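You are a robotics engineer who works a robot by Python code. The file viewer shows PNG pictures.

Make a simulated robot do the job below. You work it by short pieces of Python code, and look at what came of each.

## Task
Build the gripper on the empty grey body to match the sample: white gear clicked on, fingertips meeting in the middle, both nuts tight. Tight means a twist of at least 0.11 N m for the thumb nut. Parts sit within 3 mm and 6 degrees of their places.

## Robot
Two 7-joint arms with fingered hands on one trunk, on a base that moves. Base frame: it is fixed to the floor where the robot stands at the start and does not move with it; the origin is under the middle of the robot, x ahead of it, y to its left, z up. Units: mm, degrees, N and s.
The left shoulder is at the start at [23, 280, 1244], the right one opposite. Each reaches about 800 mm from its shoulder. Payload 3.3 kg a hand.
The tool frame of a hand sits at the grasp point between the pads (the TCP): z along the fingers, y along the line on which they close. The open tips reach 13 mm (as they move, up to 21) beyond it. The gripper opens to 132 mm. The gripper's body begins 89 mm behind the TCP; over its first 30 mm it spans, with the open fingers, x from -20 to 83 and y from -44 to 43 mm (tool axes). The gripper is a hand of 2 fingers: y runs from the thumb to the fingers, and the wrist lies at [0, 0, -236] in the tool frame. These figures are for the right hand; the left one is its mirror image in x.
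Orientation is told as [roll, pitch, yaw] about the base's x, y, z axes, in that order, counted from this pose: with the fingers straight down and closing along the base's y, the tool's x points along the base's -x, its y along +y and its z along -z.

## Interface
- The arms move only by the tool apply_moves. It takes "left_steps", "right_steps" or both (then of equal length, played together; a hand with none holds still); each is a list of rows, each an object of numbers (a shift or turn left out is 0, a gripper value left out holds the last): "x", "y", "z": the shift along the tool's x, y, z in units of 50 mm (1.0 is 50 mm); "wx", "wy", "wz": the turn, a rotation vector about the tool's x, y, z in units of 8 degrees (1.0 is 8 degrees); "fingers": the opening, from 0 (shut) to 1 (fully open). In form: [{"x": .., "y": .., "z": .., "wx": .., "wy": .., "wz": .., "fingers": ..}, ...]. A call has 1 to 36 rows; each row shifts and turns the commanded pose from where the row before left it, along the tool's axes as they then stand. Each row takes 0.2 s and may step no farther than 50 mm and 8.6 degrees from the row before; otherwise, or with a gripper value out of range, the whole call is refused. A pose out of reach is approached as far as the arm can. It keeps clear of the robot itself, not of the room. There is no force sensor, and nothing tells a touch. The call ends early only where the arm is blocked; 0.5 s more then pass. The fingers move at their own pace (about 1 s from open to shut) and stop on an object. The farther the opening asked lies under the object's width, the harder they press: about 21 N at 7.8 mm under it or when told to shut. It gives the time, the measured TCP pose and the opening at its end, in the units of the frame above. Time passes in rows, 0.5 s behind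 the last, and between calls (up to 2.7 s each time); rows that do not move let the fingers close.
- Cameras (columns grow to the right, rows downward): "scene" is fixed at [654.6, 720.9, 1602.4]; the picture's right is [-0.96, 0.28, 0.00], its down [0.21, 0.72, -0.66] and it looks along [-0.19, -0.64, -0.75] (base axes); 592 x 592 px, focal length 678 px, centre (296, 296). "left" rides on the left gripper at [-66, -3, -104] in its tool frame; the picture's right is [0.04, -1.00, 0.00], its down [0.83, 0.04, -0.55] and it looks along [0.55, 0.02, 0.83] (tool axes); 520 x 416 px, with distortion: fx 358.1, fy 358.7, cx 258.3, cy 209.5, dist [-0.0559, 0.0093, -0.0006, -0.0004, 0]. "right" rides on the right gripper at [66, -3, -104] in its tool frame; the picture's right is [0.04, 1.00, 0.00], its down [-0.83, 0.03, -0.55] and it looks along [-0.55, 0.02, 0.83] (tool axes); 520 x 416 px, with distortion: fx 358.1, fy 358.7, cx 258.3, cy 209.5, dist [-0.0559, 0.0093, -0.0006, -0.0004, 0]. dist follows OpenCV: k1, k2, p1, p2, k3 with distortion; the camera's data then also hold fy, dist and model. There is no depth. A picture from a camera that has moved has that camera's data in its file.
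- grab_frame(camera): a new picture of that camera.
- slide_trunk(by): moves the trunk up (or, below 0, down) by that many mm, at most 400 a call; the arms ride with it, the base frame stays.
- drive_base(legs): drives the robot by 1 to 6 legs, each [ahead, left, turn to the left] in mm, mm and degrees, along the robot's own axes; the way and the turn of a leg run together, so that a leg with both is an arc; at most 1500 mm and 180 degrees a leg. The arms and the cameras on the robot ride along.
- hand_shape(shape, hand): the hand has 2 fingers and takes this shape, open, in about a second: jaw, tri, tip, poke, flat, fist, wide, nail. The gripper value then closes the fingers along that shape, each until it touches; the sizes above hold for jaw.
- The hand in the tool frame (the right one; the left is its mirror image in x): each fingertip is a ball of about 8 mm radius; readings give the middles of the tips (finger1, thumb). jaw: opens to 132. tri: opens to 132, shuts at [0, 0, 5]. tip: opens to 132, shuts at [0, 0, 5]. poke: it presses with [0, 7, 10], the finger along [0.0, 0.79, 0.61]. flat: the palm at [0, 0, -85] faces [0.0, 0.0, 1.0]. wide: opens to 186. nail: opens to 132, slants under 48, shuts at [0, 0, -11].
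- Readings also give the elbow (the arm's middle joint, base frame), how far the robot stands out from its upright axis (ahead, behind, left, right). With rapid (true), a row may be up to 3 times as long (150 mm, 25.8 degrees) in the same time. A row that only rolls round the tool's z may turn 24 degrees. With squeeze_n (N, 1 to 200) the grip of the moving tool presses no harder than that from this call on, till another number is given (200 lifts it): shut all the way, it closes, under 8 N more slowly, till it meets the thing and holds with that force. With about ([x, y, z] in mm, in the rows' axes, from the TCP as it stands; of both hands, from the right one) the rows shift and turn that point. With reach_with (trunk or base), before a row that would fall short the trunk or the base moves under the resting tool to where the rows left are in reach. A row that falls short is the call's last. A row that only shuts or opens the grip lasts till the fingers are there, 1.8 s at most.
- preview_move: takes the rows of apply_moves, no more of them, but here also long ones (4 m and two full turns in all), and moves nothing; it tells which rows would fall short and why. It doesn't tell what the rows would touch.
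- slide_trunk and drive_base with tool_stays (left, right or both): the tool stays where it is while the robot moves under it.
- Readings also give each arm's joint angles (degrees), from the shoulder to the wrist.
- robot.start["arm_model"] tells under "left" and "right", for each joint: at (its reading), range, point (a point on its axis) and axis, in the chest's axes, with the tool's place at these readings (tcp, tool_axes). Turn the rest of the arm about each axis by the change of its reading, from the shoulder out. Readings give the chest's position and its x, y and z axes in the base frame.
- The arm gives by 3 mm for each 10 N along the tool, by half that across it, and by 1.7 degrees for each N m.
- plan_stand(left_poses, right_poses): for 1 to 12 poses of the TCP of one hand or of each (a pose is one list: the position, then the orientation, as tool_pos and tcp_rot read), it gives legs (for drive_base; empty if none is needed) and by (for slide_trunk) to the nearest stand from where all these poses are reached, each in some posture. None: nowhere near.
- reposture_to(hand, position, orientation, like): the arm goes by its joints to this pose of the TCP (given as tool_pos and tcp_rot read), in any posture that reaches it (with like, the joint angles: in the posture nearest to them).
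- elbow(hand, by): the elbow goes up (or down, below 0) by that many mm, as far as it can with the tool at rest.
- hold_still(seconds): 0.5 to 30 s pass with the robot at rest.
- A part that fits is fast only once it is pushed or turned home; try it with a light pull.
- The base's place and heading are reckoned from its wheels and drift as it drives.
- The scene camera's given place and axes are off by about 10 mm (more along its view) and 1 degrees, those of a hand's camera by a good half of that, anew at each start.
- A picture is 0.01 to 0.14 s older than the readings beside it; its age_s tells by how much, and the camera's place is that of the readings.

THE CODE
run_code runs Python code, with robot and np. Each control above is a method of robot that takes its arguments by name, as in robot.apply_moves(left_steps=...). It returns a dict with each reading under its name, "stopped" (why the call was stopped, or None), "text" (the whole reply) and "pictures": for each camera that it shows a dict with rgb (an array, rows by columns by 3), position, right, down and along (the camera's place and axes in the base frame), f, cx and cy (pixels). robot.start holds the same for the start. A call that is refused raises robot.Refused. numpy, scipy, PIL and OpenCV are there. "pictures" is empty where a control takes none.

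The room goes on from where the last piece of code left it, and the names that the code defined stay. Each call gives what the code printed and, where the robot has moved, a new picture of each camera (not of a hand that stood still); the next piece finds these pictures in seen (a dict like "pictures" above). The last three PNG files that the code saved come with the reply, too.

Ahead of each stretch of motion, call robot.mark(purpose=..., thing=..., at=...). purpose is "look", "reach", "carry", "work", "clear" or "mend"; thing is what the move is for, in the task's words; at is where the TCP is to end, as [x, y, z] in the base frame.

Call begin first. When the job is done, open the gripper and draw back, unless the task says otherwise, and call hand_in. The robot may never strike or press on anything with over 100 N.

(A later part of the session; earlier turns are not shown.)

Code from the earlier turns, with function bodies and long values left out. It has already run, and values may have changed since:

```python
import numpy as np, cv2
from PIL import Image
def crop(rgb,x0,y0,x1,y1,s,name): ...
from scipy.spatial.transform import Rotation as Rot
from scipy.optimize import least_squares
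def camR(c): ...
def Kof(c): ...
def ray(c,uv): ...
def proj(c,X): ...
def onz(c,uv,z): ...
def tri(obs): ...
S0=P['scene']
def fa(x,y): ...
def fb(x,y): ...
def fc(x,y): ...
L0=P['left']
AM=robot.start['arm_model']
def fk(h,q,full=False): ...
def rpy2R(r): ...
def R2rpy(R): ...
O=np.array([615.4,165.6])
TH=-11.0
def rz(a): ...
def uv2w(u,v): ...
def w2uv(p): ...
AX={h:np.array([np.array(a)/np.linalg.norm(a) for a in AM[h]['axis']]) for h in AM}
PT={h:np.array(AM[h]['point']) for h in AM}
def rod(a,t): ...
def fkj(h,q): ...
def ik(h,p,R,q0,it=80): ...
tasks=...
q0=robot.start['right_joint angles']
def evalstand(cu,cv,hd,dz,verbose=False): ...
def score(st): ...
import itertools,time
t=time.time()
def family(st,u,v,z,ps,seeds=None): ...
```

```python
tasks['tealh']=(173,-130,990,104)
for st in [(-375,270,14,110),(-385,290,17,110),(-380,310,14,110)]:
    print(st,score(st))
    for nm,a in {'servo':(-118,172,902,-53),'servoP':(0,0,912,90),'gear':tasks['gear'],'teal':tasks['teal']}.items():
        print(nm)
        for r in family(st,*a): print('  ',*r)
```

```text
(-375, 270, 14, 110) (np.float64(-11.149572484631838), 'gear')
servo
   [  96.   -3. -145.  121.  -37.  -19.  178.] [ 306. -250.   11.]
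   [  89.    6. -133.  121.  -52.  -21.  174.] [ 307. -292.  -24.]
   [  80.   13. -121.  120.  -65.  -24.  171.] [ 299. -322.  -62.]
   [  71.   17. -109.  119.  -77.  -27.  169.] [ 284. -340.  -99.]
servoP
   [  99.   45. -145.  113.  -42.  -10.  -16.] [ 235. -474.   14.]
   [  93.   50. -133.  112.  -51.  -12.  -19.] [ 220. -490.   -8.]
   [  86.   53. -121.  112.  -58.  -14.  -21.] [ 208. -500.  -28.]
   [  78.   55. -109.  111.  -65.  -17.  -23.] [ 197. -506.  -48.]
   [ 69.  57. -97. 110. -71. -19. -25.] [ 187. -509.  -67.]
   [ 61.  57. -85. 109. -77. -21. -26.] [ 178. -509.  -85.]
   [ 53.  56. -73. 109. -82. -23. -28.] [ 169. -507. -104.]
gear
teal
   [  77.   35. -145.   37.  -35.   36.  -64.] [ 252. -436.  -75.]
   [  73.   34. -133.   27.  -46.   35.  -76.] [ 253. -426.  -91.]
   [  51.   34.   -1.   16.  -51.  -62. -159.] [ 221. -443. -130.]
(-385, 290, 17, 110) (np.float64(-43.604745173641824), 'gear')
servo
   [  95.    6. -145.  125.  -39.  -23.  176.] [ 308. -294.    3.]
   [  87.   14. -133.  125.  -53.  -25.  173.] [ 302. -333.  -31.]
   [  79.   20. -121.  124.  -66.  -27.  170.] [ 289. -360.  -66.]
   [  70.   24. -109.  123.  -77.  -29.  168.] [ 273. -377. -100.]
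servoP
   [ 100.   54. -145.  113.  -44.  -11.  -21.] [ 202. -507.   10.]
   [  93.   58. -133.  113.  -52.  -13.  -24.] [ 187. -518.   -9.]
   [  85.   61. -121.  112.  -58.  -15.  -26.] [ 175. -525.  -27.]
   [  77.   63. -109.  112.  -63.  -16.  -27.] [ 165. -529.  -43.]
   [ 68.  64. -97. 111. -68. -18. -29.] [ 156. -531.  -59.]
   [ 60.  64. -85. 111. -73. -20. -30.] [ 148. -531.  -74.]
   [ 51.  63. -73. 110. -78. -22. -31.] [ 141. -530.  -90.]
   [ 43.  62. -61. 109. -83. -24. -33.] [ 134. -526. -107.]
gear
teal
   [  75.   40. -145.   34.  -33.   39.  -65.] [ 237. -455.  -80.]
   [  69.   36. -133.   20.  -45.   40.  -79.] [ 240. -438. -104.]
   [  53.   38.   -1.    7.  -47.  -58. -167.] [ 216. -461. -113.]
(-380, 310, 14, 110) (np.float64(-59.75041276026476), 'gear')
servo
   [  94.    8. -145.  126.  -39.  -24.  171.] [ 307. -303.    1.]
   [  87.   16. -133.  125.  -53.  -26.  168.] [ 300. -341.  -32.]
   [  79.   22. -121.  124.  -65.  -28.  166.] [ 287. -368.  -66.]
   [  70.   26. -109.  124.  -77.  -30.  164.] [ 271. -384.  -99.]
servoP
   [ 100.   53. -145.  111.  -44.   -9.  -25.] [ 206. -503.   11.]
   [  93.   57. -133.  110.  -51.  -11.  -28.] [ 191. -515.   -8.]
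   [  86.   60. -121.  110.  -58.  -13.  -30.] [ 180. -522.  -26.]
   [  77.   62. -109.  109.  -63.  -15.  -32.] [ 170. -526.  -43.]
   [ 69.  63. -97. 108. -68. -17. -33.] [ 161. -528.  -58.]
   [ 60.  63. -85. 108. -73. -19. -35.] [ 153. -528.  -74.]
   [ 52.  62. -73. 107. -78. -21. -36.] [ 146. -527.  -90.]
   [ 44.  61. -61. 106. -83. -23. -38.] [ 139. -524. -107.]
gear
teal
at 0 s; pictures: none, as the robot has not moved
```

```python
def rows_between(p0,R0_,p1,R1,n,f0=None,f1=None):
    rows=[];rv=Rot.from_matrix(R0_.T@R1).as_rotvec() if not isinstance(R1,tuple) else None
    return rows
def mkrows(poses,start):
    # poses: list of (p,R,fingers or None); start: (p,R)
    p,R=start;rows=[]
    for pp,RR,f in poses:
        d=R.T@(np.array(pp)-p)/50; w=np.degrees(Rot.from_matrix(R.T@RR).as_rotvec())/8
        r=dict(x=float(d[0]),y=float(d[1]),z=float(d[2]),wx=float(w[0]),wy=float(w[1]),wz=float(w[2]))
        if f is not None: r['fingers']=float(f)
        rows.append(r);p,R=np.array(pp,float),RR
    return rows
st0=(np.array(robot.start['right_tool_pos']),rpy2R(robot.start['right_tcp_rot']))
def prev(st,seq):
    cu,cv,hd,dz=st;poses=[];yaw=0;pl=st0[0]
    for (u,v,z,ps) in seq:
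        r=rz(-hd)@np.array([u-cu,v-cv]);p=np.array([r[0],r[1],z-dz]);y=ps-hd
        n=int(abs(y-yaw)//120)+1
        for i in range(1,n+1): poses.append((pl+(p-pl)*i/n,rpy2R([0,0,yaw+(y-yaw)*i/n]),None))
        yaw=y;pl=p
    return robot.preview_move(right_steps=mkrows(poses,st0))['text']
st=(-380,215,16,100)
seqs={'servo':[(-118,172,990,127),(-118,172,902,127),(-118,172,1000,127),(0,0,1000,-90),(0,0,912,-90)],
'gear':[(0,0,1000,90),(142,-263,1010,128),(142,-263,873,128),(142,-263,1010,128),(0,14,1000,125)],
'or':[(0,0,1000,90),(-106,-170,980,83),(-106,-170,871,83),(-106,-170,980,83),(-50,18,980,180),(-50,18,920,180)],
'teal':[(0,0,1000,90),(173,-140,1010,104),(173,-140,871,104),(173,-140,1010,104),(-50,-18,980,180),(-50,-18,920,180)],
'sp2':[(0,0,1000,90),(-136,94,980,90),(-136,94,880,90)],
'cov':[(0,0,1000,90),(131,174,960,101),(131,174,866,101)],
'nut':[(0,0,1000,90),(-90,-257,960,90),(-90,-257,876,90),(0,-35,1000,200),(0,-35,940,200),(0,-35,940,-60)]}
for k,s in seqs.items(): print(k,prev(st,s))
```

```text
servo right hand would fall short: row 5 (row 5: joint 5, 7 at its end (1 is at the shoulder); short by 4.0 mm and 5.0 degrees; another posture of the arm reaches the last pose; with reach_with the robot looks for a place from which the rows are in reach)
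right fingertips at the last pose, as now bent (base frame): [[376.0, -332.0, 808.0], [233.0, -291.0, 808.0]]
gear every row is in reach
right fingertips at the last pose, as now bent (base frame): [[238.0, -323.0, 896.0], [378.0, -274.0, 896.0]]
or every row is in reach
right fingertips at the last pose, as now bent (base frame): [[241.0, -352.0, 816.0], [281.0, -210.0, 816.0]]
teal every row is in reach
right fingertips at the last pose, as now bent (base frame): [[231.0, -387.0, 816.0], [272.0, -244.0, 816.0]]
sp2 every row is in reach
right fingertips at the last pose, as now bent (base frame): [[128.0, -164.0, 776.0], [270.0, -204.0, 776.0]]
cov every row is in reach
right fingertips at the last pose, as now bent (base frame): [[404.0, -174.0, 762.0], [552.0, -187.0, 762.0]]
nut every row is in reach
right fingertips at the last pose, as now bent (base frame): [[367.0, -327.0, 836.0], [223.0, -363.0, 836.0]]
at 0 s; pictures: scene
```

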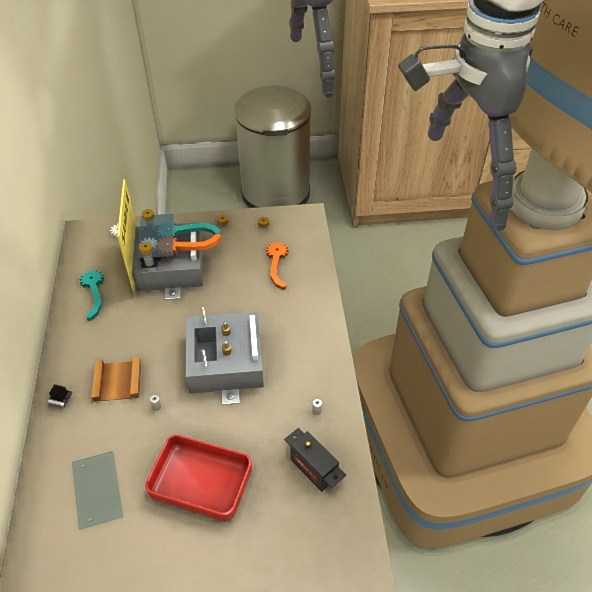

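```python
seqs['servo']=[(-118,172,990,127),(-118,172,902,127),(-118,172,985,127),(0,0,975,-94),(0,0,912,-94)]
seqs['gear']=[(0,0,1000,90),(142,-275,990,128),(142,-263,873,128),(142,-275,990,128),(0,14,1000,125)]
seqs['servo2']=[(-118,172,960,-56),(-118,172,902,-56),(-118,172,960,-56),(0,0,975,90),(0,0,912,90)]
for st in [(-375,245,16,110),(-375,245,20,110),(-380,260,22,120),(-375,270,16,110),(-400,240,22,130)]:
    print(st)
    for k,s in seqs.items():
        t=prev(st,s).split('\n')[0]
        if 'every row' not in t: print('   ',k,t[:150])
```

```text
(-375, 245, 16, 110)
    sp2 right hand would fall short: row 2 (row 2: joint 3, 4 at its end (1 is at the shoulder); short by 21.0 mm and 0.0 degrees; another posture of the arm 
    servo2 right hand would fall short: row 1, 2, 3, 4 (row 1: joint 5, 7 at its end (1 is at the shoulder); short by 48.0 mm and 11.0 degrees; another posture o
(-375, 245, 20, 110)
    sp2 right hand would fall short: row 2 (row 2: joint 3, 4 at its end (1 is at the shoulder); short by 72.0 mm and 0.0 degrees; another posture of the arm 
    servo2 right hand would fall short: row 1, 2, 3, 4 (row 1: joint 5, 7 at its end (1 is at the shoulder); short by 67.0 mm and 15.0 degrees; another posture o
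(-380, 260, 22, 120)
    sp2 right hand would fall short: row 2 (row 2: joint 3, 4 at its end (1 is at the shoulder); short by 74.0 mm and 0.0 degrees; another posture of the arm 
    servo2 right hand would fall short: row 1, 2, 3, 4 (row 1: joint 7 at its end (1 is at the shoulder); short by 77.0 mm and 18.0 degrees; another posture of t
(-375, 270, 16, 110)
    sp2 right hand would fall short: row 2 (row 2: joint 3, 4 at its end (1 is at the shoulder); short by 50.0 mm and 0.0 degrees; another posture of the arm 
    servo2 right hand would fall short: row 1, 2, 3, 4 (row 1: joint 5, 7 at its end (1 is at the shoulder); short by 49.0 mm and 11.0 degrees; another posture o
(-400, 240, 22, 130)
    servo2 right hand would fall short: row 1, 2, 3 (row 1: joint 5, 7 at its end (1 is at the shoulder); short by 46.0 mm and 11.0 degrees; another posture of t
at 0 s; pictures: scene
```

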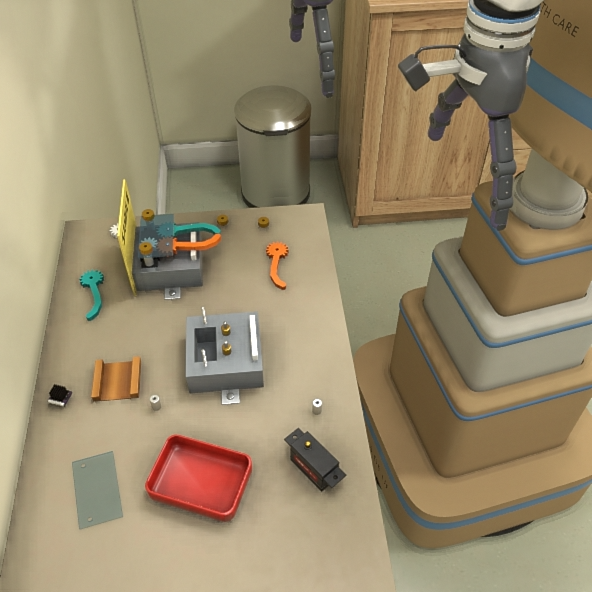

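```python
del seqs['servo2']
tasks['servoP']=(0,0,912,-90);tasks['servoPh']=(0,0,965,-90)
for st in [(-390,250,17,115),(-395,245,19,120)]:
    print(st)
    for k,s in seqs.items():
        t=prev(st,s).split('\n')[0]
        if 'every row' not in t: print('   ',k,t[:150])
    evalstand(*st,verbose=True)
    print({k:(round(v[1]),v[0][3].round()) for k,v in evalstand(st[0],st[1],st[2],40).items() if k in('gear','teal','cov')})
```

```text
(-390, 250, 17, 115)
servo [ 237. -154.] [  77.   14. -117.  116.  -67.  -24.  -10.] 0.0 17 [ 294. -329.  -74.]
servoP [ 300. -353.] [ 69.  56. -98. 109. -70. -19. 157.] 0.0 14 [ 188. -507.  -68.]
servoPh [ 300. -353.] [  85.   58. -107.  117.  -72.  -12.  165.] 0.0 7 [ 193. -513.  -23.]
gear [ 359. -646.] [  64.   43. -143.   15.  -29.   52.  -96.] 0.0 4 [ 207. -468. -119.]
gearP [ 304. -340.] [  78.   53. -108.  111.  -66.  -16.  -53.] 0.0 18 [ 206. -498.  -50.]
or [ 149. -485.] [ 44.  88. -99. 114. -38. -21. -50.] 0.0 30 [  38. -571.  -29.]
orP [ 257. -321.] [  76.   54. -110.  122.  -67.  -23.  -98.] 0.0 17 [ 202. -500.  -55.]
teal [ 424. -538.] [  70.   33. -127.   21.  -51.   34.  -81.] 0.0 19 [ 250. -421. -104.]
tealh [ 427. -528.] [  90.   49. -114.   51.  -71.   15.  -82.] 0.0 13 [ 228. -483.   -9.]
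tealP [ 247. -356.] [  73.   62. -107.  122.  -67.  -23. -106.] 0.0 17 [ 167. -526.  -53.]
sp1 [ 383. -307.] [  73.   37. -105.   83.  -63.  -10.  -28.] 0.0 21 [ 252. -434.  -79.]
sp2 [ 197. -223.] [  68.   30. -116.  124.  -69.  -36.   18.] 0.0 15 [ 256. -406. -109.]
cov [ 476. -225.] [  72.    4. -110.   30.  -64.    8.  -53.] 0.0 20 [ 291. -274.  -99.]
covP [ 288. -350.] [  79.   57. -108.  115.  -67.  -17.  -17.] 0.0 17 [ 192. -510.  -43.]
nutA [ 139. -573.] [  46.   94. -102.  100.  -35.   -6.  -70.] 0.0 44 [  18. -574.  -10.]
nutB [ 197. -602.] [ 52.  86. -99.  85. -44.   1. -73.] 0.0 40 [  52. -570.  -33.]
nut1 [ 290. -387.] [  80.   63. -107.  114.  -68.  -14.  -25.] 0.0 16 [ 167. -529.  -34.]
nut2 [ 310. -320.] [  83.   49. -111.  113.  -68.  -14.  -11.] 0.0 16 [ 223. -485.  -33.]
{'gear': (0, np.float64(26.0)), 'teal': (0, np.float64(41.0)), 'cov': (0, np.float64(55.0))}
(-395, 245, 19, 120)
servo [ 238. -159.] [  76.   16. -117.  116.  -67.  -25.  -10.] 0.0 17 [ 292. -335.  -80.]
servoP [ 294. -360.] [ 67.  58. -96. 109. -69. -20. 157.] 0.0 15 [ 179. -513.  -72.]
servoPh [ 294. -360.] [  83.   60. -106.  118.  -72.  -13.  166.] 0.0 6 [ 184. -519.  -27.]
gear [ 342. -655.] [  62.   45. -139.   16.  -31.   50.  -99.] 0.0 8 [ 200. -474. -119.]
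gearP [ 298. -347.] [  76.   55. -107.  111.  -66.  -17.  -52.] 0.0 18 [ 198. -503.  -54.]
or [ 138. -486.] [ 41.  89. -99. 114. -35. -21. -49.] 0.0 30 [  35. -572.  -29.]
orP [ 252. -327.] [  74.   55. -109.  122.  -67.  -24.  -98.] 0.0 17 [ 194. -505.  -60.]
teal [ 412. -549.] [  68.   36. -122.   22.  -52.   31.  -83.] 0.0 20 [ 243. -431. -106.]
tealh [ 415. -539.] [  90.   52. -113.   53.  -71.   14.  -81.] 0.0 13 [ 217. -493.  -11.]
tealP [ 241. -361.] [  71.   64. -106.  122.  -66.  -24. -106.] 0.0 18 [ 159. -530.  -57.]
sp1 [ 378. -317.] [  72.   39. -104.   83.  -63.  -11.  -27.] 0.0 21 [ 246. -441.  -83.]
sp2 [ 196. -227.] [  66.   32. -115.  124.  -68.  -37.   18.] 0.0 16 [ 251. -412. -115.]
cov [ 474. -238.] [  71.    6. -109.   31.  -63.    7.  -52.] 0.0 21 [ 290. -285. -101.]
covP [ 282. -356.] [  77.   59. -107.  116.  -67.  -18.  -17.] 0.0 17 [ 184. -516.  -47.]
nutA [ 125. -574.] [  43.   94. -103.  100.  -31.   -6.  -69.] 0.0 44 [  15. -574.   -8.]
nutB [ 182. -605.] [ 50.  87. -99.  86. -41.   1. -72.] 0.0 43 [  45. -571.  -31.]
nut1 [ 282. -393.] [  78.   65. -106.  114.  -67.  -15.  -24.] 0.0 17 [ 158. -534.  -37.]
nut2 [ 305. -327.] [  82.   51. -110.  113.  -68.  -15.  -11.] 0.0 16 [ 216. -491.  -38.]
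{'gear': (0, np.float64(30.0)), 'teal': (0, np.float64(45.0)), 'cov': (0, np.float64(57.0))}
at 0 s; pictures: scene
```

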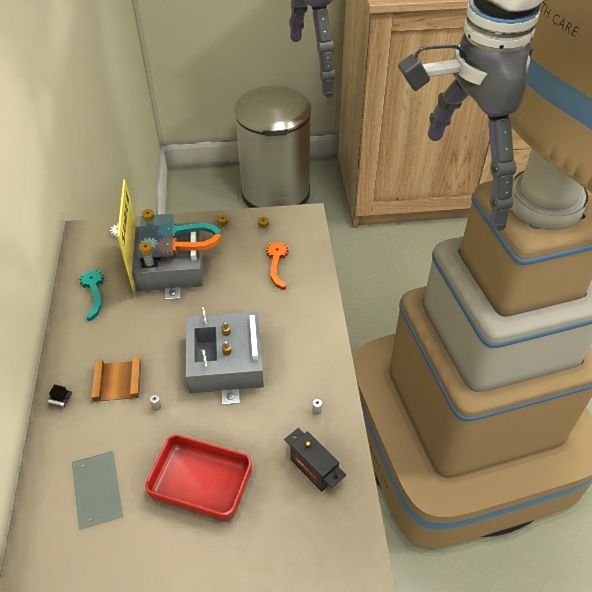

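```python
tgt=uv2w(-385,248)
leg=rz(-3)@(tgt-np.array([-0.4,-1.1]))
at=np.r_[tgt+rz(6)@np.array([399,-92]),1120]
robot.mark(purpose='reach',thing='servo',at=[float(x) for x in at])
r=robot.drive_base(legs=[[float(leg[0]),float(leg[1]),6.0]])
print(r['text'])
VIEWS=[]
if not r['stopped']:
    r=robot.slide_trunk(by=115,tool_stays='both')
    print(r['text'])
```

```text
t: 3.3
left_tool_pos: [596.8, 749.5, 1165.7]
left_tcp_rot: [0.0, 0.0, 5.9]
left_grip_width: 132.0
left_shape: jaw
left_fingertips: [[0.3, 74.0, 4.5], [-0.3, -75.0, 4.8]]
left_joint angles: [143.5, 30.0, -110.2, 109.7, -83.7, 44.6, -106.1]
left_elbow: [439.1, 902.1, 1448.3]
right_tool_pos: [697.4, 425.9, 1119.2]
right_tcp_rot: [0.0, 0.1, 5.9]
right_grip_width: 131.5
right_shape: jaw
right_fingertips: [[0.3, 73.8, 5.0], [0.3, -74.0, 5.0]]
right_joint angles: [127.8, 1.4, -106.4, 78.1, -83.8, 39.0, 73.4]
right_elbow: [577.4, 248.9, 1415.3]
trunk travel left (down, up): [-525.0, 236.0]
robot x, y, heading: [290.1, 482.3, 6.0]
stands out: [445.0, 312.0, 469.0, 339.0]
chest position: [297.4, 480.7, 1243.3]
chest axes: [[0.9945, 0.1028, -0.0179], [-0.1028, 0.9947, 0.0], [0.0178, 0.0019, 0.9998]]
t: 5.8
left_tool_pos: [597.6, 751.2, 1164.9]
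left_tcp_rot: [-0.1, 0.0, 5.9]
left_grip_width: 132.0
left_shape: jaw
left_fingertips: [[0.3, 74.0, 4.5], [-0.3, -75.0, 4.8]]
left_joint angles: [127.6, 33.7, -113.0, 121.1, -73.1, 25.6, -95.0]
left_elbow: [475.5, 922.3, 1506.4]
right_tool_pos: [697.7, 427.6, 1118.3]
right_tcp_rot: [-0.1, 0.1, 5.9]
right_grip_width: 131.5
right_shape: jaw
right_fingertips: [[0.3, 73.8, 5.0], [0.3, -74.0, 5.0]]
right_joint angles: [112.7, 3.7, -108.9, 86.7, -74.0, 23.3, 82.5]
right_elbow: [610.5, 236.1, 1459.2]
trunk travel left (down, up): [-640.0, 121.0]
robot x, y, heading: [289.9, 481.9, 6.0]
stands out: [440.0, 312.0, 489.0, 341.0]
chest position: [296.5, 481.0, 1358.3]
chest axes: [[0.9947, 0.1026, -0.0062], [-0.1026, 0.9947, -0.0009], [0.0061, 0.0015, 1.0]]
at 6 s; pictures: scene, right, left
```

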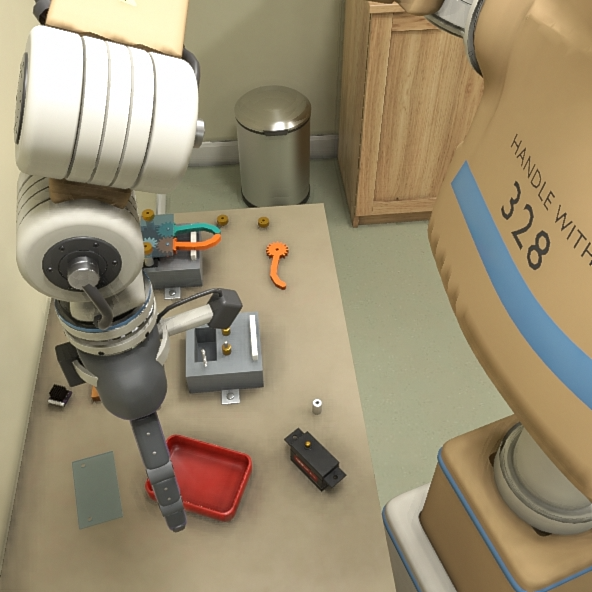

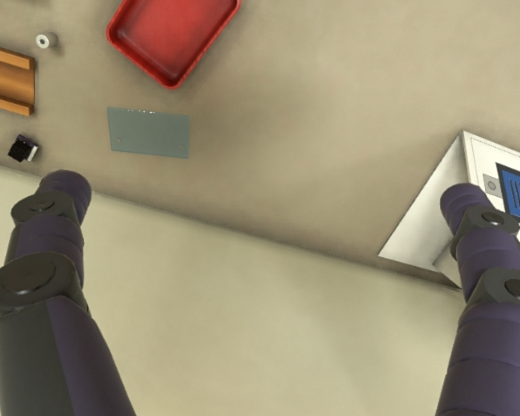

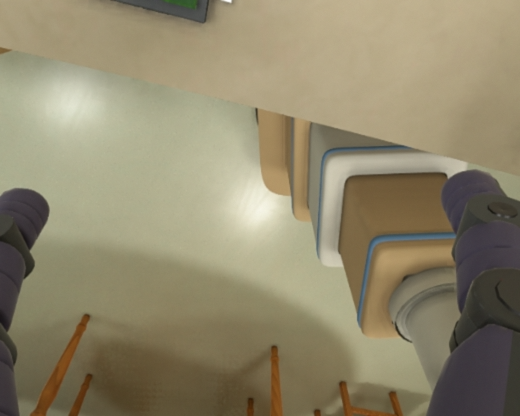

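```python
import pickle
from scipy.interpolate import PchipInterpolator
VIEWS=[]
def addview(name,r=None):
    g=robot.grab_frame(camera='right') if (r is None or 'right' not in r.get('pictures',{})) else r
    rr=r if r is not None else LAST
    c=g['pictures']['right']
    v=dict(name=name,rgb=np.array(c['rgb']),p=np.array(rr['right_tool_pos'],float),R=rpy2R(rr['right_tcp_rot']),cam={k:c[k] for k in c if k!='rgb'},
           tips=np.array(rr['right_fingertips']),w=rr['right_grip_width'],cmd=CMD.copy(),q=rr['right_joint angles'])
    if 'scene' in g['pictures']: v['scene']=np.array(g['pictures']['scene']['rgb'])
    VIEWS.append(v);return v
LAST=r
CMD=np.array([*r['right_tool_pos'],r['right_tcp_rot'][2]],float)   # x y z yaw (unwrapped)
CMDR=rpy2R(r['right_tcp_rot'])
FING=1.0
def path(wps,v=35.,w=8.,ramp=2.5,minrows=2):
    W=np.vstack([CMD]+[np.array(x,float) for x in wps])
    d=np.diff(W,axis=0);L=np.maximum(np.maximum(np.linalg.norm(d[:,:3],axis=1)/v,np.abs(d[:,3])/w),1e-3)
    s=np.r_[0,np.cumsum(L)];f=PchipInterpolator(s,W) if len(W)>2 else (lambda x:W[0]+np.outer(x/s[-1],W[1]-W[0]))
    ss=np.linspace(0,s[-1],600);Q=f(ss);dq=np.diff(Q,axis=0)
    c=np.r_[0,np.cumsum(np.maximum(np.maximum(np.linalg.norm(dq[:,:3],axis=1)/v,np.abs(dq[:,3])/w),1e-9))]
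    n=max(minrows,int(np.ceil(c[-1])))
    while True:
        k=np.arange(n)+.5;vel=np.minimum(1,np.minimum(k/ramp,(n-k)/ramp))
        if vel.sum()>=c[-1] or n>200: break
        n+=1
    t=np.cumsum(vel)/vel.sum()*c[-1]
    return f(np.interp(t,c,ss))
def send(Q,fs=None,name=None,tilt=(0,0),quiet=False,**kw):
    global CMD,CMDR,FING,LAST
    for i0 in range(0,len(Q),36):
        q=Q[i0:i0+36]
        poses=[(x[:3],Rot.from_rotvec(np.radians([tilt[0],tilt[1],0])).as_matrix()@rpy2R([0,0,x[3]]),None if fs is None else fs[i0+j]) for j,x in enumerate(q)]
        r=robot.apply_moves(right_steps=mkrows(poses,(CMD[:3],CMDR)),**kw)
        CMD=np.array(q[-1],float);CMDR=poses[-1][1];LAST=r
        if r['stopped']: print('STOPPED',r['text']);break
    if fs is not None: FING=fs[-1]
    if not quiet: status(r)
    if name: addview(name,r)
    return r
def status(r):
    e=np.array(r['right_tool_pos'])-CMD[:3]
    print('t',r['t'],'pos',r['right_tool_pos'],'rot',r['right_tcp_rot'],'cmd',CMD,'err',e,'w',r['right_grip_width'],'tips',r['right_fingertips'],'q',r['right_joint angles'],'chest',r['chest position'])
def go(*wps,f=None,name=None,v=35.,w=8.,ramp=2.5,minrows=2,**kw):
    Q=path(wps,v,w,ramp,minrows)
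    fs=None if f is None else list(FING+(f-FING)*np.minimum(1,(np.arange(len(Q))+1)/max(1,0.7*len(Q))))
    return send(Q,fs,name,**kw)
def check(*wps):
    Q=path(wps,60,24,1)
    return robot.preview_move(right_steps=mkrows([(x[:3],rpy2R([0,0,x[3]]),None) for x in Q],(CMD[:3],CMDR)))['text'].split('\n')[0]
addview('v0')
robot.mark(purpose='reach',thing='servo',at=[526,359,902])
print(check((600,380,1050,68),(526,359,985,116)))
r=go((600,380,1050,68),f=0.7,name='v1')
print(r['text'])
```

```text
every row is in reach
t 8.8 pos [598.5, 378.4, 1054.3] rot [0.2, -0.2, 68.0] cmd [ 600.  380. 1050.   68.] err [-1.5 -1.6  4.3] w 90.9 tips [[0.5, 54.1, 6.3], [0.4, -53.7, 5.6]] q [113.4, 10.7, -118.2, 121.6, -58.3, 7.7, 45.4] chest [296.2, 480.7, 1357.8]
t: 8.8
left_tool_pos: [597.7, 751.0, 1165.3]
left_tcp_rot: [-0.1, 0.0, 5.9]
left_grip_width: 132.0
left_shape: jaw
left_fingertips: [[0.3, 74.0, 4.5], [-0.3, -75.0, 4.8]]
left_joint angles: [127.7, 33.7, -113.0, 121.0, -73.1, 25.7, -95.1]
left_elbow: [475.5, 922.3, 1506.4]
right_tool_pos: [598.5, 378.4, 1054.3]
right_tcp_rot: [0.2, -0.2, 68.0]
right_grip_width: 90.9
right_shape: jaw
right_fingertips: [[0.5, 54.1, 6.3], [0.4, -53.7, 5.6]]
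right_joint angles: [113.4, 10.7, -118.2, 121.6, -58.3, 7.7, 45.4]
right_elbow: [614.0, 200.1, 1464.2]
right joints allow a turn about the tool's z of: [130.0, -220.0]
trunk travel left (down, up): [-640.0, 121.0]
robot x, y, heading: [289.9, 481.9, 6.0]
stands out: [425.0, 312.0, 489.0, 380.0]
chest position: [296.2, 480.7, 1357.8]
chest axes: [[0.9947, 0.1026, -0.006], [-0.1026, 0.9947, -0.0007], [0.0059, 0.0013, 1.0]]
at 9 s; pictures: scene, right
```

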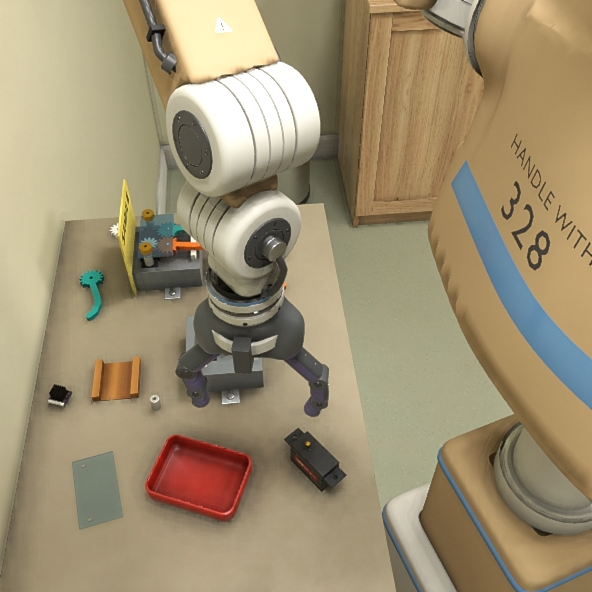

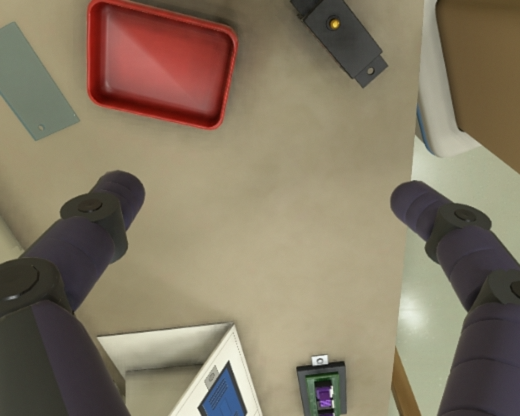

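```python
CMD[:3]=LAST['right_tool_pos']
r=go((526,355,965,116),f=0.42,name='v2')
crop(VIEWS[-1]['rgb'],130,0,390,260,4,'a.png')
```

```text
t 10.9 pos [526.2, 355.5, 965.2] rot [0.1, 0.0, 116.0] cmd [526. 355. 965. 116.] err [0.2 0.5 0.2] w 54.5 tips [[0.1, 36.0, 6.2], [0.0, -36.2, 4.8]] q [100.1, 4.0, -128.4, 130.4, -53.8, -15.1, 7.8] chest [296.0, 480.7, 1357.9]
at 11 s; pictures: scene, right, a.png
```

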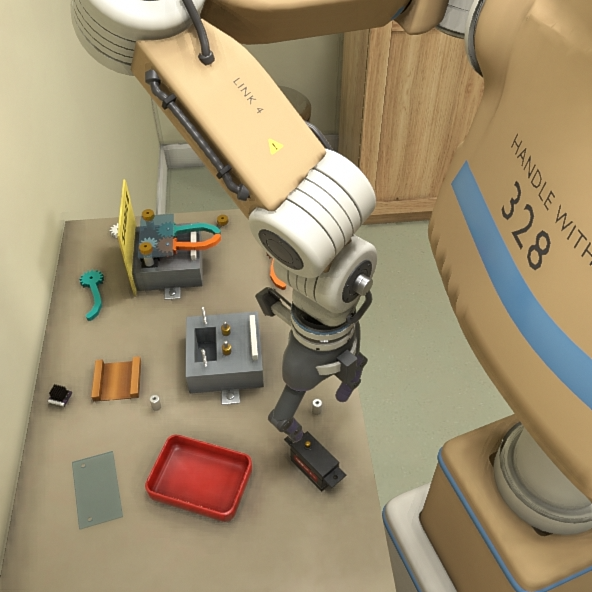

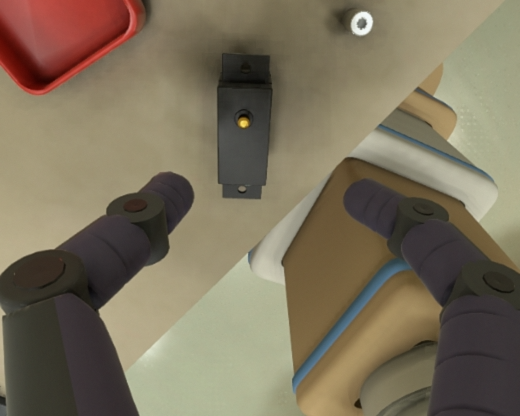

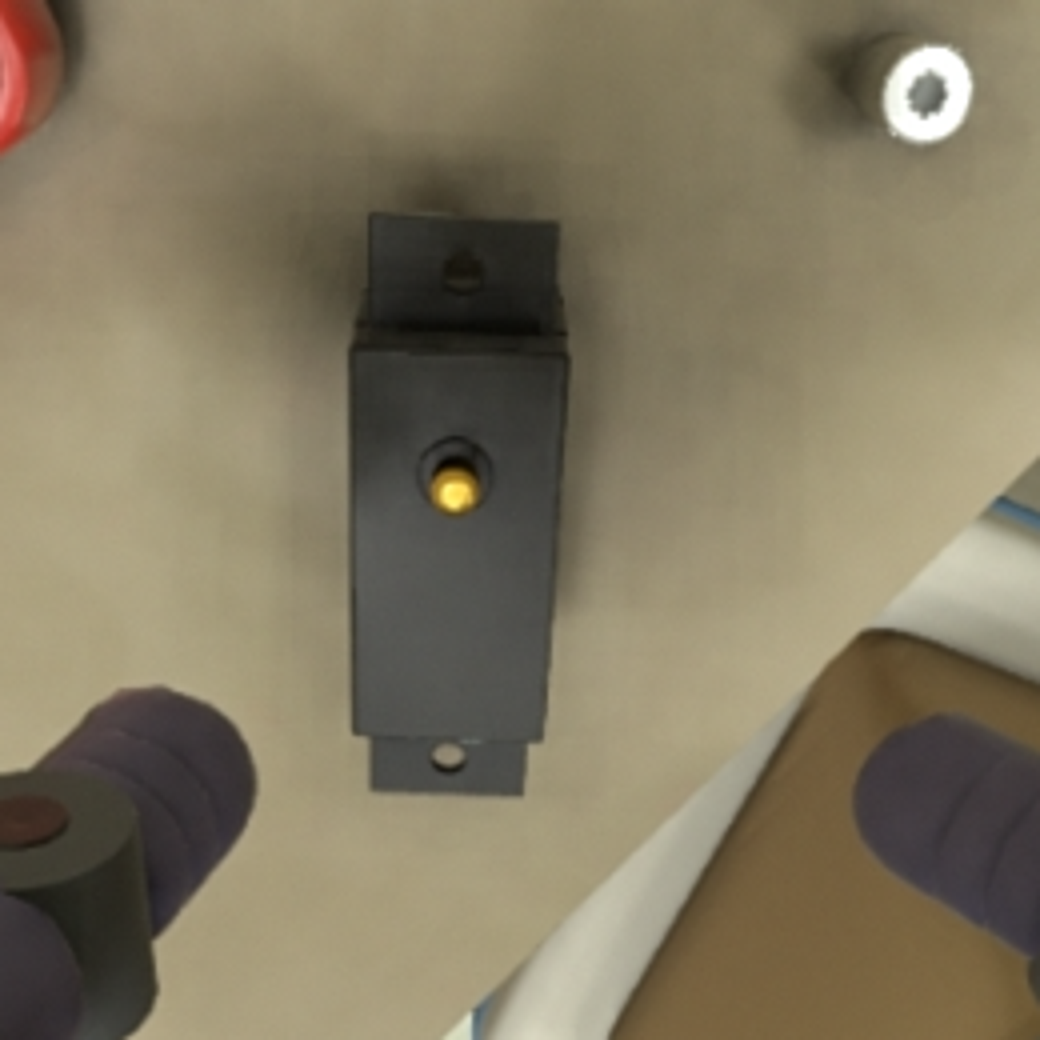

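```python
from PIL import ImageDraw
from scipy.ndimage import map_coordinates, gaussian_filter
KK=np.array([[358.1,0,258.3],[0,358.7,209.5],[0,0,1]]);DD=np.array([-0.0559,0.0093,-0.0006,-0.0004,0])
v=VIEWS[2]
for v in VIEWS: print(v['R'].T@(v['cam']['position']-v['p']),(v['R'].T@camR(v['cam'])).round(4).ravel())
RC0=np.mean([v['R'].T@camR(v['cam']) for v in VIEWS],0);u_,s_,vt_=np.linalg.svd(RC0);RC0=u_@vt_
TC0=np.mean([v['R'].T@(v['cam']['position']-v['p']) for v in VIEWS],0)
def V(name): return [v for v in VIEWS if v['name']==name][-1]
def gcrop(rgb,x0,y0,x1,y1,s,name=None,gam=1.0,grid=10,pts=None,lines=None):
    a=np.asarray(rgb).astype(float)/255; a=(a**gam*255).astype(np.uint8)
    im=Image.fromarray(a).crop((x0,y0,x1,y1)).resize((int((x1-x0)*s),int((y1-y0)*s)),Image.BICUBIC)
    d=ImageDraw.Draw(im)
    if grid:
        for x in range((x0//grid+1)*grid,x1,grid):
            X=(x-x0+.5)*s;d.line([(X,0),(X,6)],fill=(255,255,0));
            if x%(2*grid)==0:d.text((X+2,6),str(x),fill=(255,255,0))
        for y in range((y0//grid+1)*grid,y1,grid):
            Y=(y-y0+.5)*s;d.line([(0,Y),(6,Y)],fill=(255,255,0));
            if y%(2*grid)==0:d.text((8,Y-4),str(y),fill=(255,255,0))
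    for P_,col in (pts or []):
        for x,y in P_:
            X,Y=(x-x0+.5)*s,(y-y0+.5)*s;d.ellipse([X-1,Y-1,X+1,Y+1],fill=col)
    for P_,col in (lines or []):
        d.line([((x-x0+.5)*s,(y-y0+.5)*s) for x,y in P_],fill=col)
    if name: im.save(name)
    return im
def mosaic(ims,name,cols=2):
    w=max(i.width for i in ims);h=max(i.height for i in ims);n=len(ims);rows=(n+cols-1)//cols
    M=Image.new('RGB',(w*cols,h*rows))
    for k,i in enumerate(ims): M.paste(i,((k%cols)*w,(k//cols)*h))
    M.save(name)
mosaic([gcrop(V('v0')['rgb'],95,90,205,170,5),gcrop(V('v1')['rgb'],0,10,110,150,5),gcrop(V('v1')['rgb'],280,0,400,100,5,gam=.7),gcrop(V('v0')['rgb'],0,20,110,130,5)],'a.png')
mosaic([gcrop(V(n)['rgb'],x-50,150,x+50,250,4) for n,x in [('v0',65),('v0',466),('v1',120),('v1',415),('v2',170),('v2',368)]],'b.png')
```

```text
[  67.5    -2.68 -104.68] [ 0.04 -0.83 -0.55  1.    0.03  0.02  0.   -0.55  0.83]
[  66.41   -2.56 -102.94] [ 0.04 -0.83 -0.55  1.    0.03  0.02  0.   -0.55  0.83]
[  66.34   -2.84 -103.41] [ 0.04 -0.83 -0.55  1.    0.04  0.02 -0.   -0.55  0.83]
at 11 s; pictures: a.png, b.png
```

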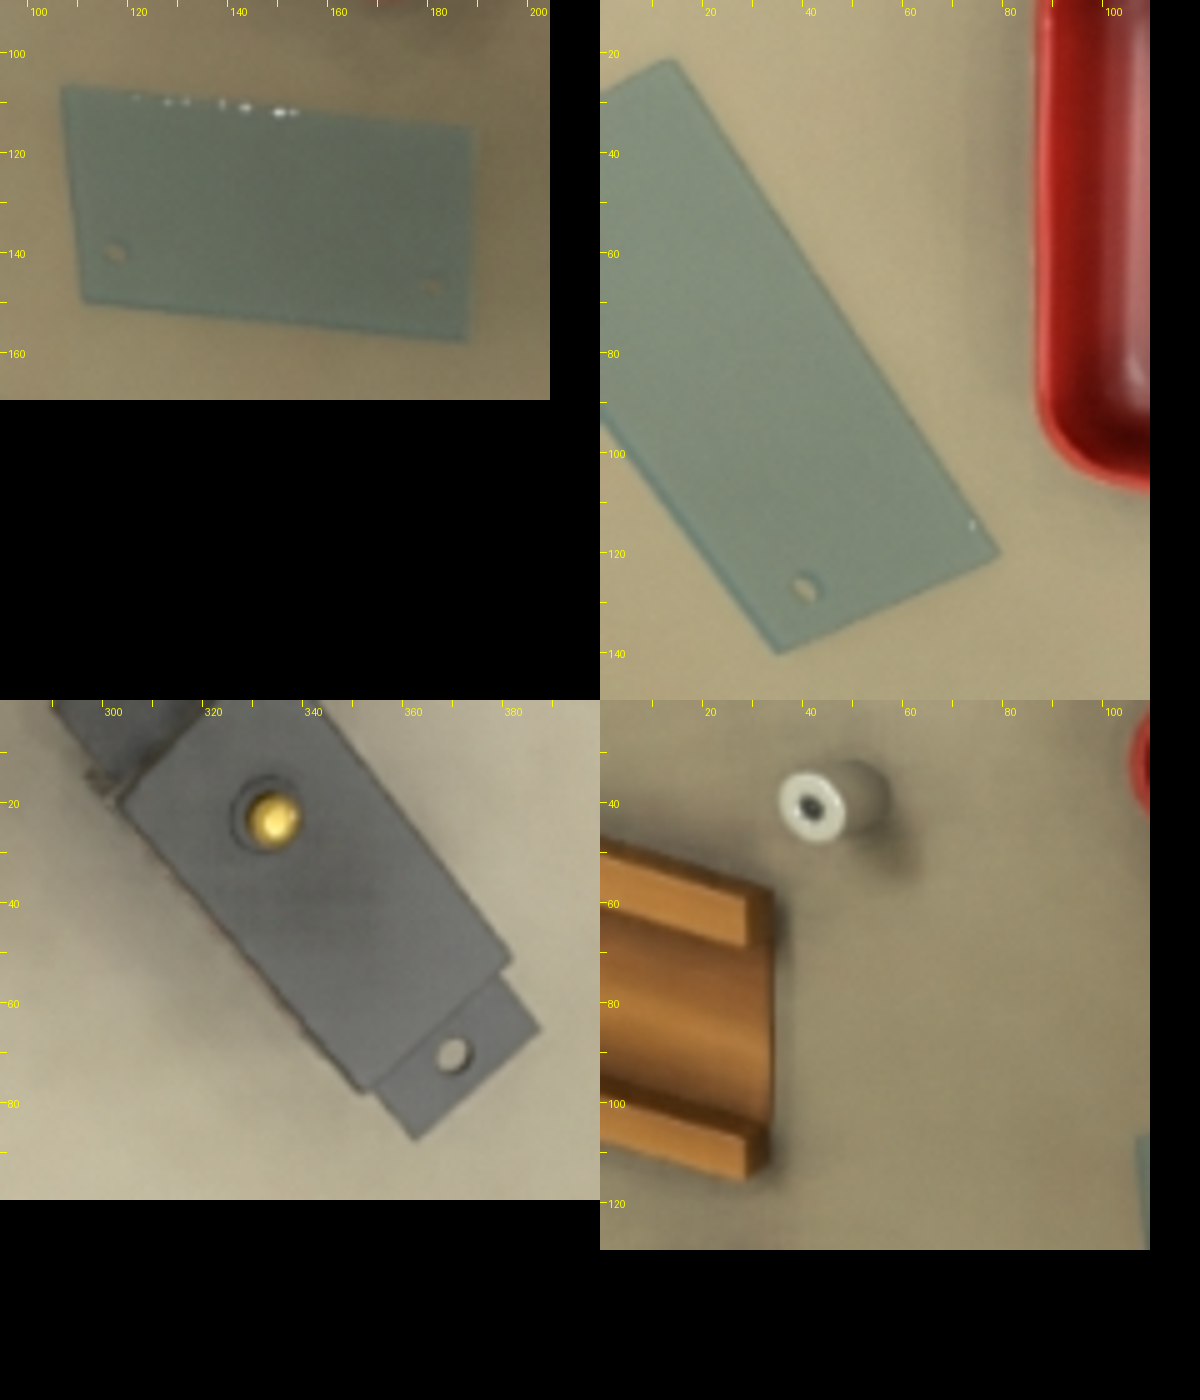

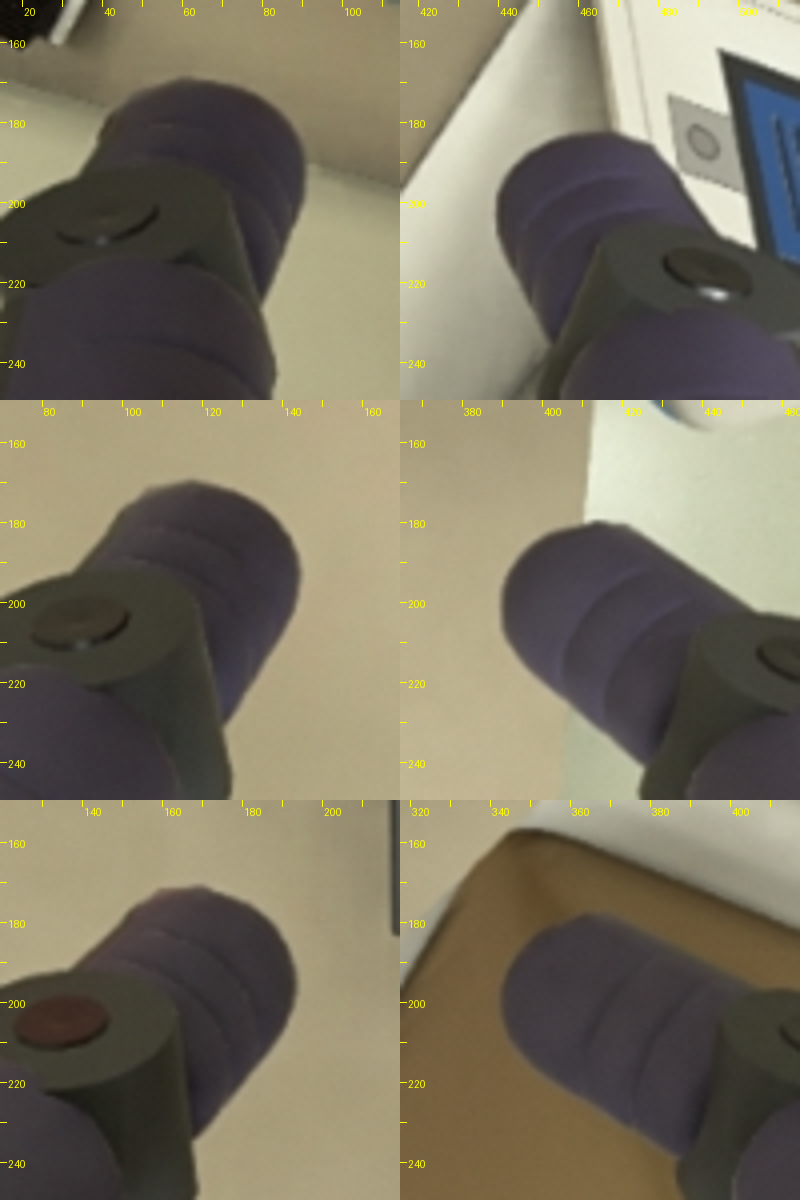

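```python
def pcam(Y):
    x=Y[:,0]/Y[:,2];y=Y[:,1]/Y[:,2];r2=x*x+y*y;k=1+DD[0]*r2+DD[1]*r2*r2
    return np.c_[258.3+358.1*(x*k+2*DD[2]*x*y+DD[3]*(r2+2*x*x)),209.5+358.7*(y*k+DD[2]*(r2+2*y*y)+2*DD[3]*x*y)]
PAR={};PRI={}
def setp(k,val,sig=None,pri=None):
    PAR[k]=np.atleast_1d(np.array(val,float)).copy()
    if sig is not None: PRI[k]=(np.atleast_1d(np.array(val if pri is None else pri,float)).copy(),np.ones(len(PAR[k]))*np.array(sig,float))
    elif k in PRI: del PRI[k]
setp('cam',np.zeros(6),[5,5,5,.7,.7,.7])
def rv(a): return cv2.Rodrigues(np.radians(np.array(a,float)))[0]
def toolpose(v,P=None):
    P=P or PAR
    if '_tp' not in v:
        R=camR(v['cam'])@RC0.T;v['_tp']=(v['cam']['position']-R@TC0,R)
    p,R=v['_tp'];k='d_'+v['name']
    if k in P: p=p+P[k][:3];R=rv(P[k][3:])@R
    return p,R
def campose(v,P=None,frame='w'):
    P=P or PAR
    t=TC0+P['cam'][:3];R=rv(P['cam'][3:])@RC0
    if frame=='t': return t,R
    p,Rt=toolpose(v,P);return p+Rt@t,Rt@R
def prj(v,X,P=None,frame='w'):
    c,R=campose(v,P,frame);return pcam((np.atleast_2d(X)-c)@R)
def unprj(v,uv,z,frame='w'):
    c,R=campose(v,None,frame);p=cv2.undistortPoints(np.array([[uv]],float),KK,DD)[0,0];d=R@np.array([p[0],p[1],1]);return c+d*(z-c[2])/d[2]
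def place(pose,L):  # pose x y z yaw (+ optional tilt rx ry)
    R=rv([0,0,pose[3]])
    if len(pose)>4: R=rv([pose[4],pose[5],0])@R
    return np.atleast_2d(L)@R.T+pose[:3]
def seg(a,b,n=10,t0=.12,t1=.88): t=np.linspace(t0,t1,n)[:,None];return np.array(a,float)*(1-t)+np.array(b,float)*t
def circ(c,r,a0=0,a1=360,n=16):
    a=np.radians(np.linspace(a0,a1,n,endpoint=(a1-a0)<360));return np.array(c,float)+r*np.c_[np.cos(a),np.sin(a),0*a]
def sphsil(c,r,cam,Rc,a0,a1,n=10):
    d=c-cam;D=np.linalg.norm(d);d=d/D;e1=Rc[:,0]-d*(d@Rc[:,0]);e1/=np.linalg.norm(e1);e2=np.cross(d,e1)
    a=np.radians(np.linspace(a0,a1,n));return c-d*r*r/D+r*np.sqrt(1-r*r/D/D)*(np.outer(np.cos(a),e1)+np.outer(np.sin(a),e2))
# observation: dict(v=view, fn=P->Nx2 pixel points, kind 'pt' (uv given) or 'edge')
def PT_(v,fn,uv,sig=.5,frame='w'): return dict(v=v,fn=lambda P:prj(v,fn(P),P,frame),kind='pt',uv=np.atleast_2d(np.array(uv,float)),sig=sig)
def ED_(v,fn,sig=.5,frame='w',pol=0,ch=None): return dict(v=v,fn=lambda P:prj(v,fn(P),P,frame),kind='edge',sig=sig,pol=pol,ch=ch)
def findedge(o,rng):
    v=o['v']
    if '_f' not in v: v['_f']=gaussian_filter(v['rgb'].astype(float),(.5,.5,0))
    U=o['fn'](PAR);T=np.gradient(U,axis=0);T/=np.linalg.norm(T,axis=1)[:,None]+1e-9;N=np.c_[-T[:,1],T[:,0]]
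    s=np.arange(-rng-.5,rng+.51,.1);prof=0
    for dt in (-.6,0,.6):
        X=U[:,None,:]+N[:,None,:]*s[None,:,None]+T[:,None,:]*dt
        prof=prof+np.stack([map_coordinates(v['_f'][...,c],[X[...,1],X[...,0]],order=1,mode='nearest') for c in range(3)],-1)/3
    g=prof[:,10:]-prof[:,:-10];sm=s[5:-5]
    if o.get('ch') is not None: G=g@np.array(o['ch'],float);G=np.abs(G) if not o['pol'] else np.maximum(0,G*o['pol'])
    elif o['pol']: G=np.maximum(0,g.sum(-1)*o['pol']/1.7)
    else: G=np.linalg.norm(g,axis=-1)
    G=gaussian_filter(G,(0,3),mode='nearest')
    i=np.argmax(G*np.exp(-.5*(sm/(1.5*rng))**2),1)
    for _ in range(8):
        ar=np.arange(len(i));ip=np.minimum(i+1,len(sm)-1);im=np.maximum(i-1,0);i=np.where(G[ar,ip]>G[ar,i],ip,np.where(G[ar,im]>G[ar,i],im,i))
    ok=(i>0)&(i<len(sm)-1)&(G[np.arange(len(i)),i]>3)&(U[:,0]>2)&(U[:,0]<517)&(U[:,1]>2)&(U[:,1]<413)
    o['uv']=U+N*sm[i][:,None];o['N']=N;o['ok']=ok
def resid(o,P):
    d=o['fn'](P)-o['uv']
    return d.ravel() if o['kind']=='pt' else (d*o['N']).sum(1)*o['ok']
def fit(obs,free,rngs=(3,2,1.5),show=True):
    sizes=[len(PAR[k]) for k in free];off=np.r_[0,np.cumsum(sizes)]
    def unpack(x):
        P=dict(PAR)
        for k,a,b in zip(free,off[:-1],off[1:]): P[k]=x[a:b]
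        return P
    def f(x):
        P=unpack(x);r=np.concatenate([resid(o,P)/o['sig'] for o in obs])
        r=np.sign(r)*np.sqrt(np.log1p(r*r/2)*2)
        return np.concatenate([r]+[(P[k]-PRI[k][0])/PRI[k][1] for k in free if k in PRI])
    for rng in rngs:
        for o in obs:
            if o['kind']=='edge' and not o.get('frozen'): findedge(o,rng)
        s=least_squares(f,np.concatenate([PAR[k] for k in free]),diff_step=None,x_scale=1.0,max_nfev=25,method='lm' if False else 'trf')
        for k,val in unpack(s.x).items(): PAR[k]=np.array(val)
    sd=np.sqrt(np.abs(np.diag(np.linalg.pinv(s.jac.T@s.jac))))
    if show:
        for k,a,b in zip(free,off[:-1],off[1:]): print(k,PAR[k],'+-',sd[a:b])
        byv={}
        for o in obs: byv.setdefault(o['v']['name'],[]).append(resid(o,PAR))
        print('rms',{k:round(float(np.sqrt(np.mean(np.concatenate(x)**2))),2) for k,x in byv.items()})
def overlay(obs,v,box,s,name=None,gam=1):
    oo=[o for o in obs if o['v'] is v]
    return gcrop(v['rgb'],*box,s,name,gam,pts=[(o['uv'][o['ok']] if o['kind']=='edge' else o['uv'],(0,255,0)) for o in oo if 'uv' in o]+[(o['fn'](PAR),(255,0,0)) for o in oo])
v0,v1,v2=V('v0'),V('v1'),V('v2')
# servo: local x toward the shaft end, origin top centre. dims: L/2,W/2,lug drop,lug L/2,lug W/2,hole x,shaft x,shaft h
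setp('servo',[526,359,900,-64]);setp('sdim',[27,13.5,8,42,12,35,14,8],[5,5,5,5,5,5,5,5])
setp('cover',[777,312,864,0]);setp('cdim',[24,43,12,35],[5,5,5,5])
def sv(P,a,b,lug=0,key='servo'):
    d=P['sdim'];return place(P[key],[a*d[3],b*d[4],-d[2]] if lug else [a*d[0],b*d[1],0])
shole=lambda P,a,key='servo':place(P[key],[a*P['sdim'][5],0,-P['sdim'][2]])
sshaft=lambda P,key='servo':place(P[key],[P['sdim'][6],0,P['sdim'][7]])
cv_=lambda P,a,b:place(P['cover'],[a*P['cdim'][0],b*P['cdim'][1],0])
chole=lambda P,b:place(P['cover'],[P['cdim'][2],b*P['cdim'][3],0])
from functools import partial as pa
OB=[]
for (a,b),uv in {(-1,-1):(106.9,106.7),(-1,1):(189.1,115.1),(1,1):(188.1,158.1),(1,-1):(110.9,149.9)}.items(): OB.append(PT_(v0,pa(cv_,a=a,b=b),uv,.7))
OB+=[PT_(v0,pa(chole,b=-1),(117.7,139.9)),PT_(v0,pa(chole,b=1),(181.1,146.7)),PT_(v1,pa(chole,b=1),(40.7,126.9))]
for (a,b),uv in {(-1,-1):(13.9,20.9),(-1,1):(79.9,120.3),(1,1):(35.1,140.7)}.items(): OB.append(PT_(v1,pa(cv_,a=a,b=b),uv,.7))
for (a,b,l),uv in {(1,1,0):(303.7,20.1),(-1,-1,0):(382.1,51.3),(-1,1,0):(352.3,77.9),(-1,-1,1):(387.9,65.3),(-1,1,1):(362.5,87.7)}.items(): OB.append(PT_(v1,pa(sv,a=a,b=b,lug=l),uv))
OB+=[PT_(v1,pa(shole,a=-1),(370.7,70.7)),PT_(v1,sshaft,(334.5,23.5)),PT_(v2,pa(shole,a=-1),(241.75,188.75)),PT_(v2,pa(shole,a=1),(245.25,67.75)),PT_(v2,sshaft,(243.25,122.5))]
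for (a,b,l),uv in {(1,1,0):(217.75,86.5),(1,-1,0):(271.25,88.25),(-1,-1,0):(265.25,185),(-1,1,0):(218,183.25),(1,1,1):(222.25,52.5),(1,-1,1):(269.25,55),(-1,1,1):(222.25,197.25),(-1,-1,1):(260.25,198.5)}.items(): OB.append(PT_(v2,pa(sv,a=a,b=b,lug=l),uv))
setp('tipr',[8],1)
def tipobs(v):
    def fn(P,i,a0,a1):
        c,R=campose(v,P,'t');return sphsil(v['tips'][i],P['tipr'][0],c,R,a0,a1,8)
    return [ED_(v,pa(fn,i=0,a0=150,a1=250),2,'t'),ED_(v,pa(fn,i=1,a0=-70,a1=30),2,'t')]
TIPO=sum([tipobs(v) for v in (v0,v1,v2)],[])
fit(TIPO,['cam','tipr'],(10,6,3))
for v in (v0,v1,v2): setp('d_'+v['name'],np.zeros(6),[.3,.3,.3,.05,.05,.05])
fit(OB+TIPO,['cam','tipr','servo','sdim','cover','cdim','d_v0','d_v1','d_v2'],(3,2))
mosaic([overlay(TIPO,V(n),(x-50,150,x+50,250),4) for n,x in [('v0',65),('v0',466),('v1',120),('v1',415),('v2',170),('v2',368)]],'b.png')
```

```text
cam [ 2.26 -5.   -2.74 -0.48  0.04 -0.01] +- [1.4  1.26 1.29 0.42 0.67 0.31]
tipr [8.19] +- [0.35]
rms {'v0': 0.58, 'v1': 0.93, 'v2': 0.89}
cam [ 1.97 -5.03 -2.72 -0.46  0.14 -0.07] +- [0.74 0.72 0.87 0.23 0.18 0.23]
tipr [8.22] +- [0.33]
servo [534.12 364.78 894.21 -64.47] +- [0.72 0.99 2.95 0.27]
sdim [26.87 13.1   8.04 41.01 11.49 34.62 12.08  7.83] +- [0.4  0.22 0.48 0.61 0.2  0.54 0.72 2.26]
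cover [788.64 317.21 853.31   1.34] +- [1.55 0.94 3.65 0.37]
cdim [25.12 43.48 11.88 35.09] +- [0.36 0.44 0.46 0.45]
d_v0 [-0. -0. -0.  0.  0.  0.] +- [0.3  0.3  0.3  0.05 0.05 0.05]
d_v1 [ 0.06 -0.04  0.   -0.   -0.    0.  ] +- [0.27 0.29 0.3  0.05 0.05 0.05]
d_v2 [-0.06  0.04  0.   -0.    0.   -0.  ] +- [0.28 0.29 0.3  0.05 0.05 0.05]
rms {'v0': 0.52, 'v1': 0.64, 'v2': 0.58}
at 11 s; pictures: b.png
```

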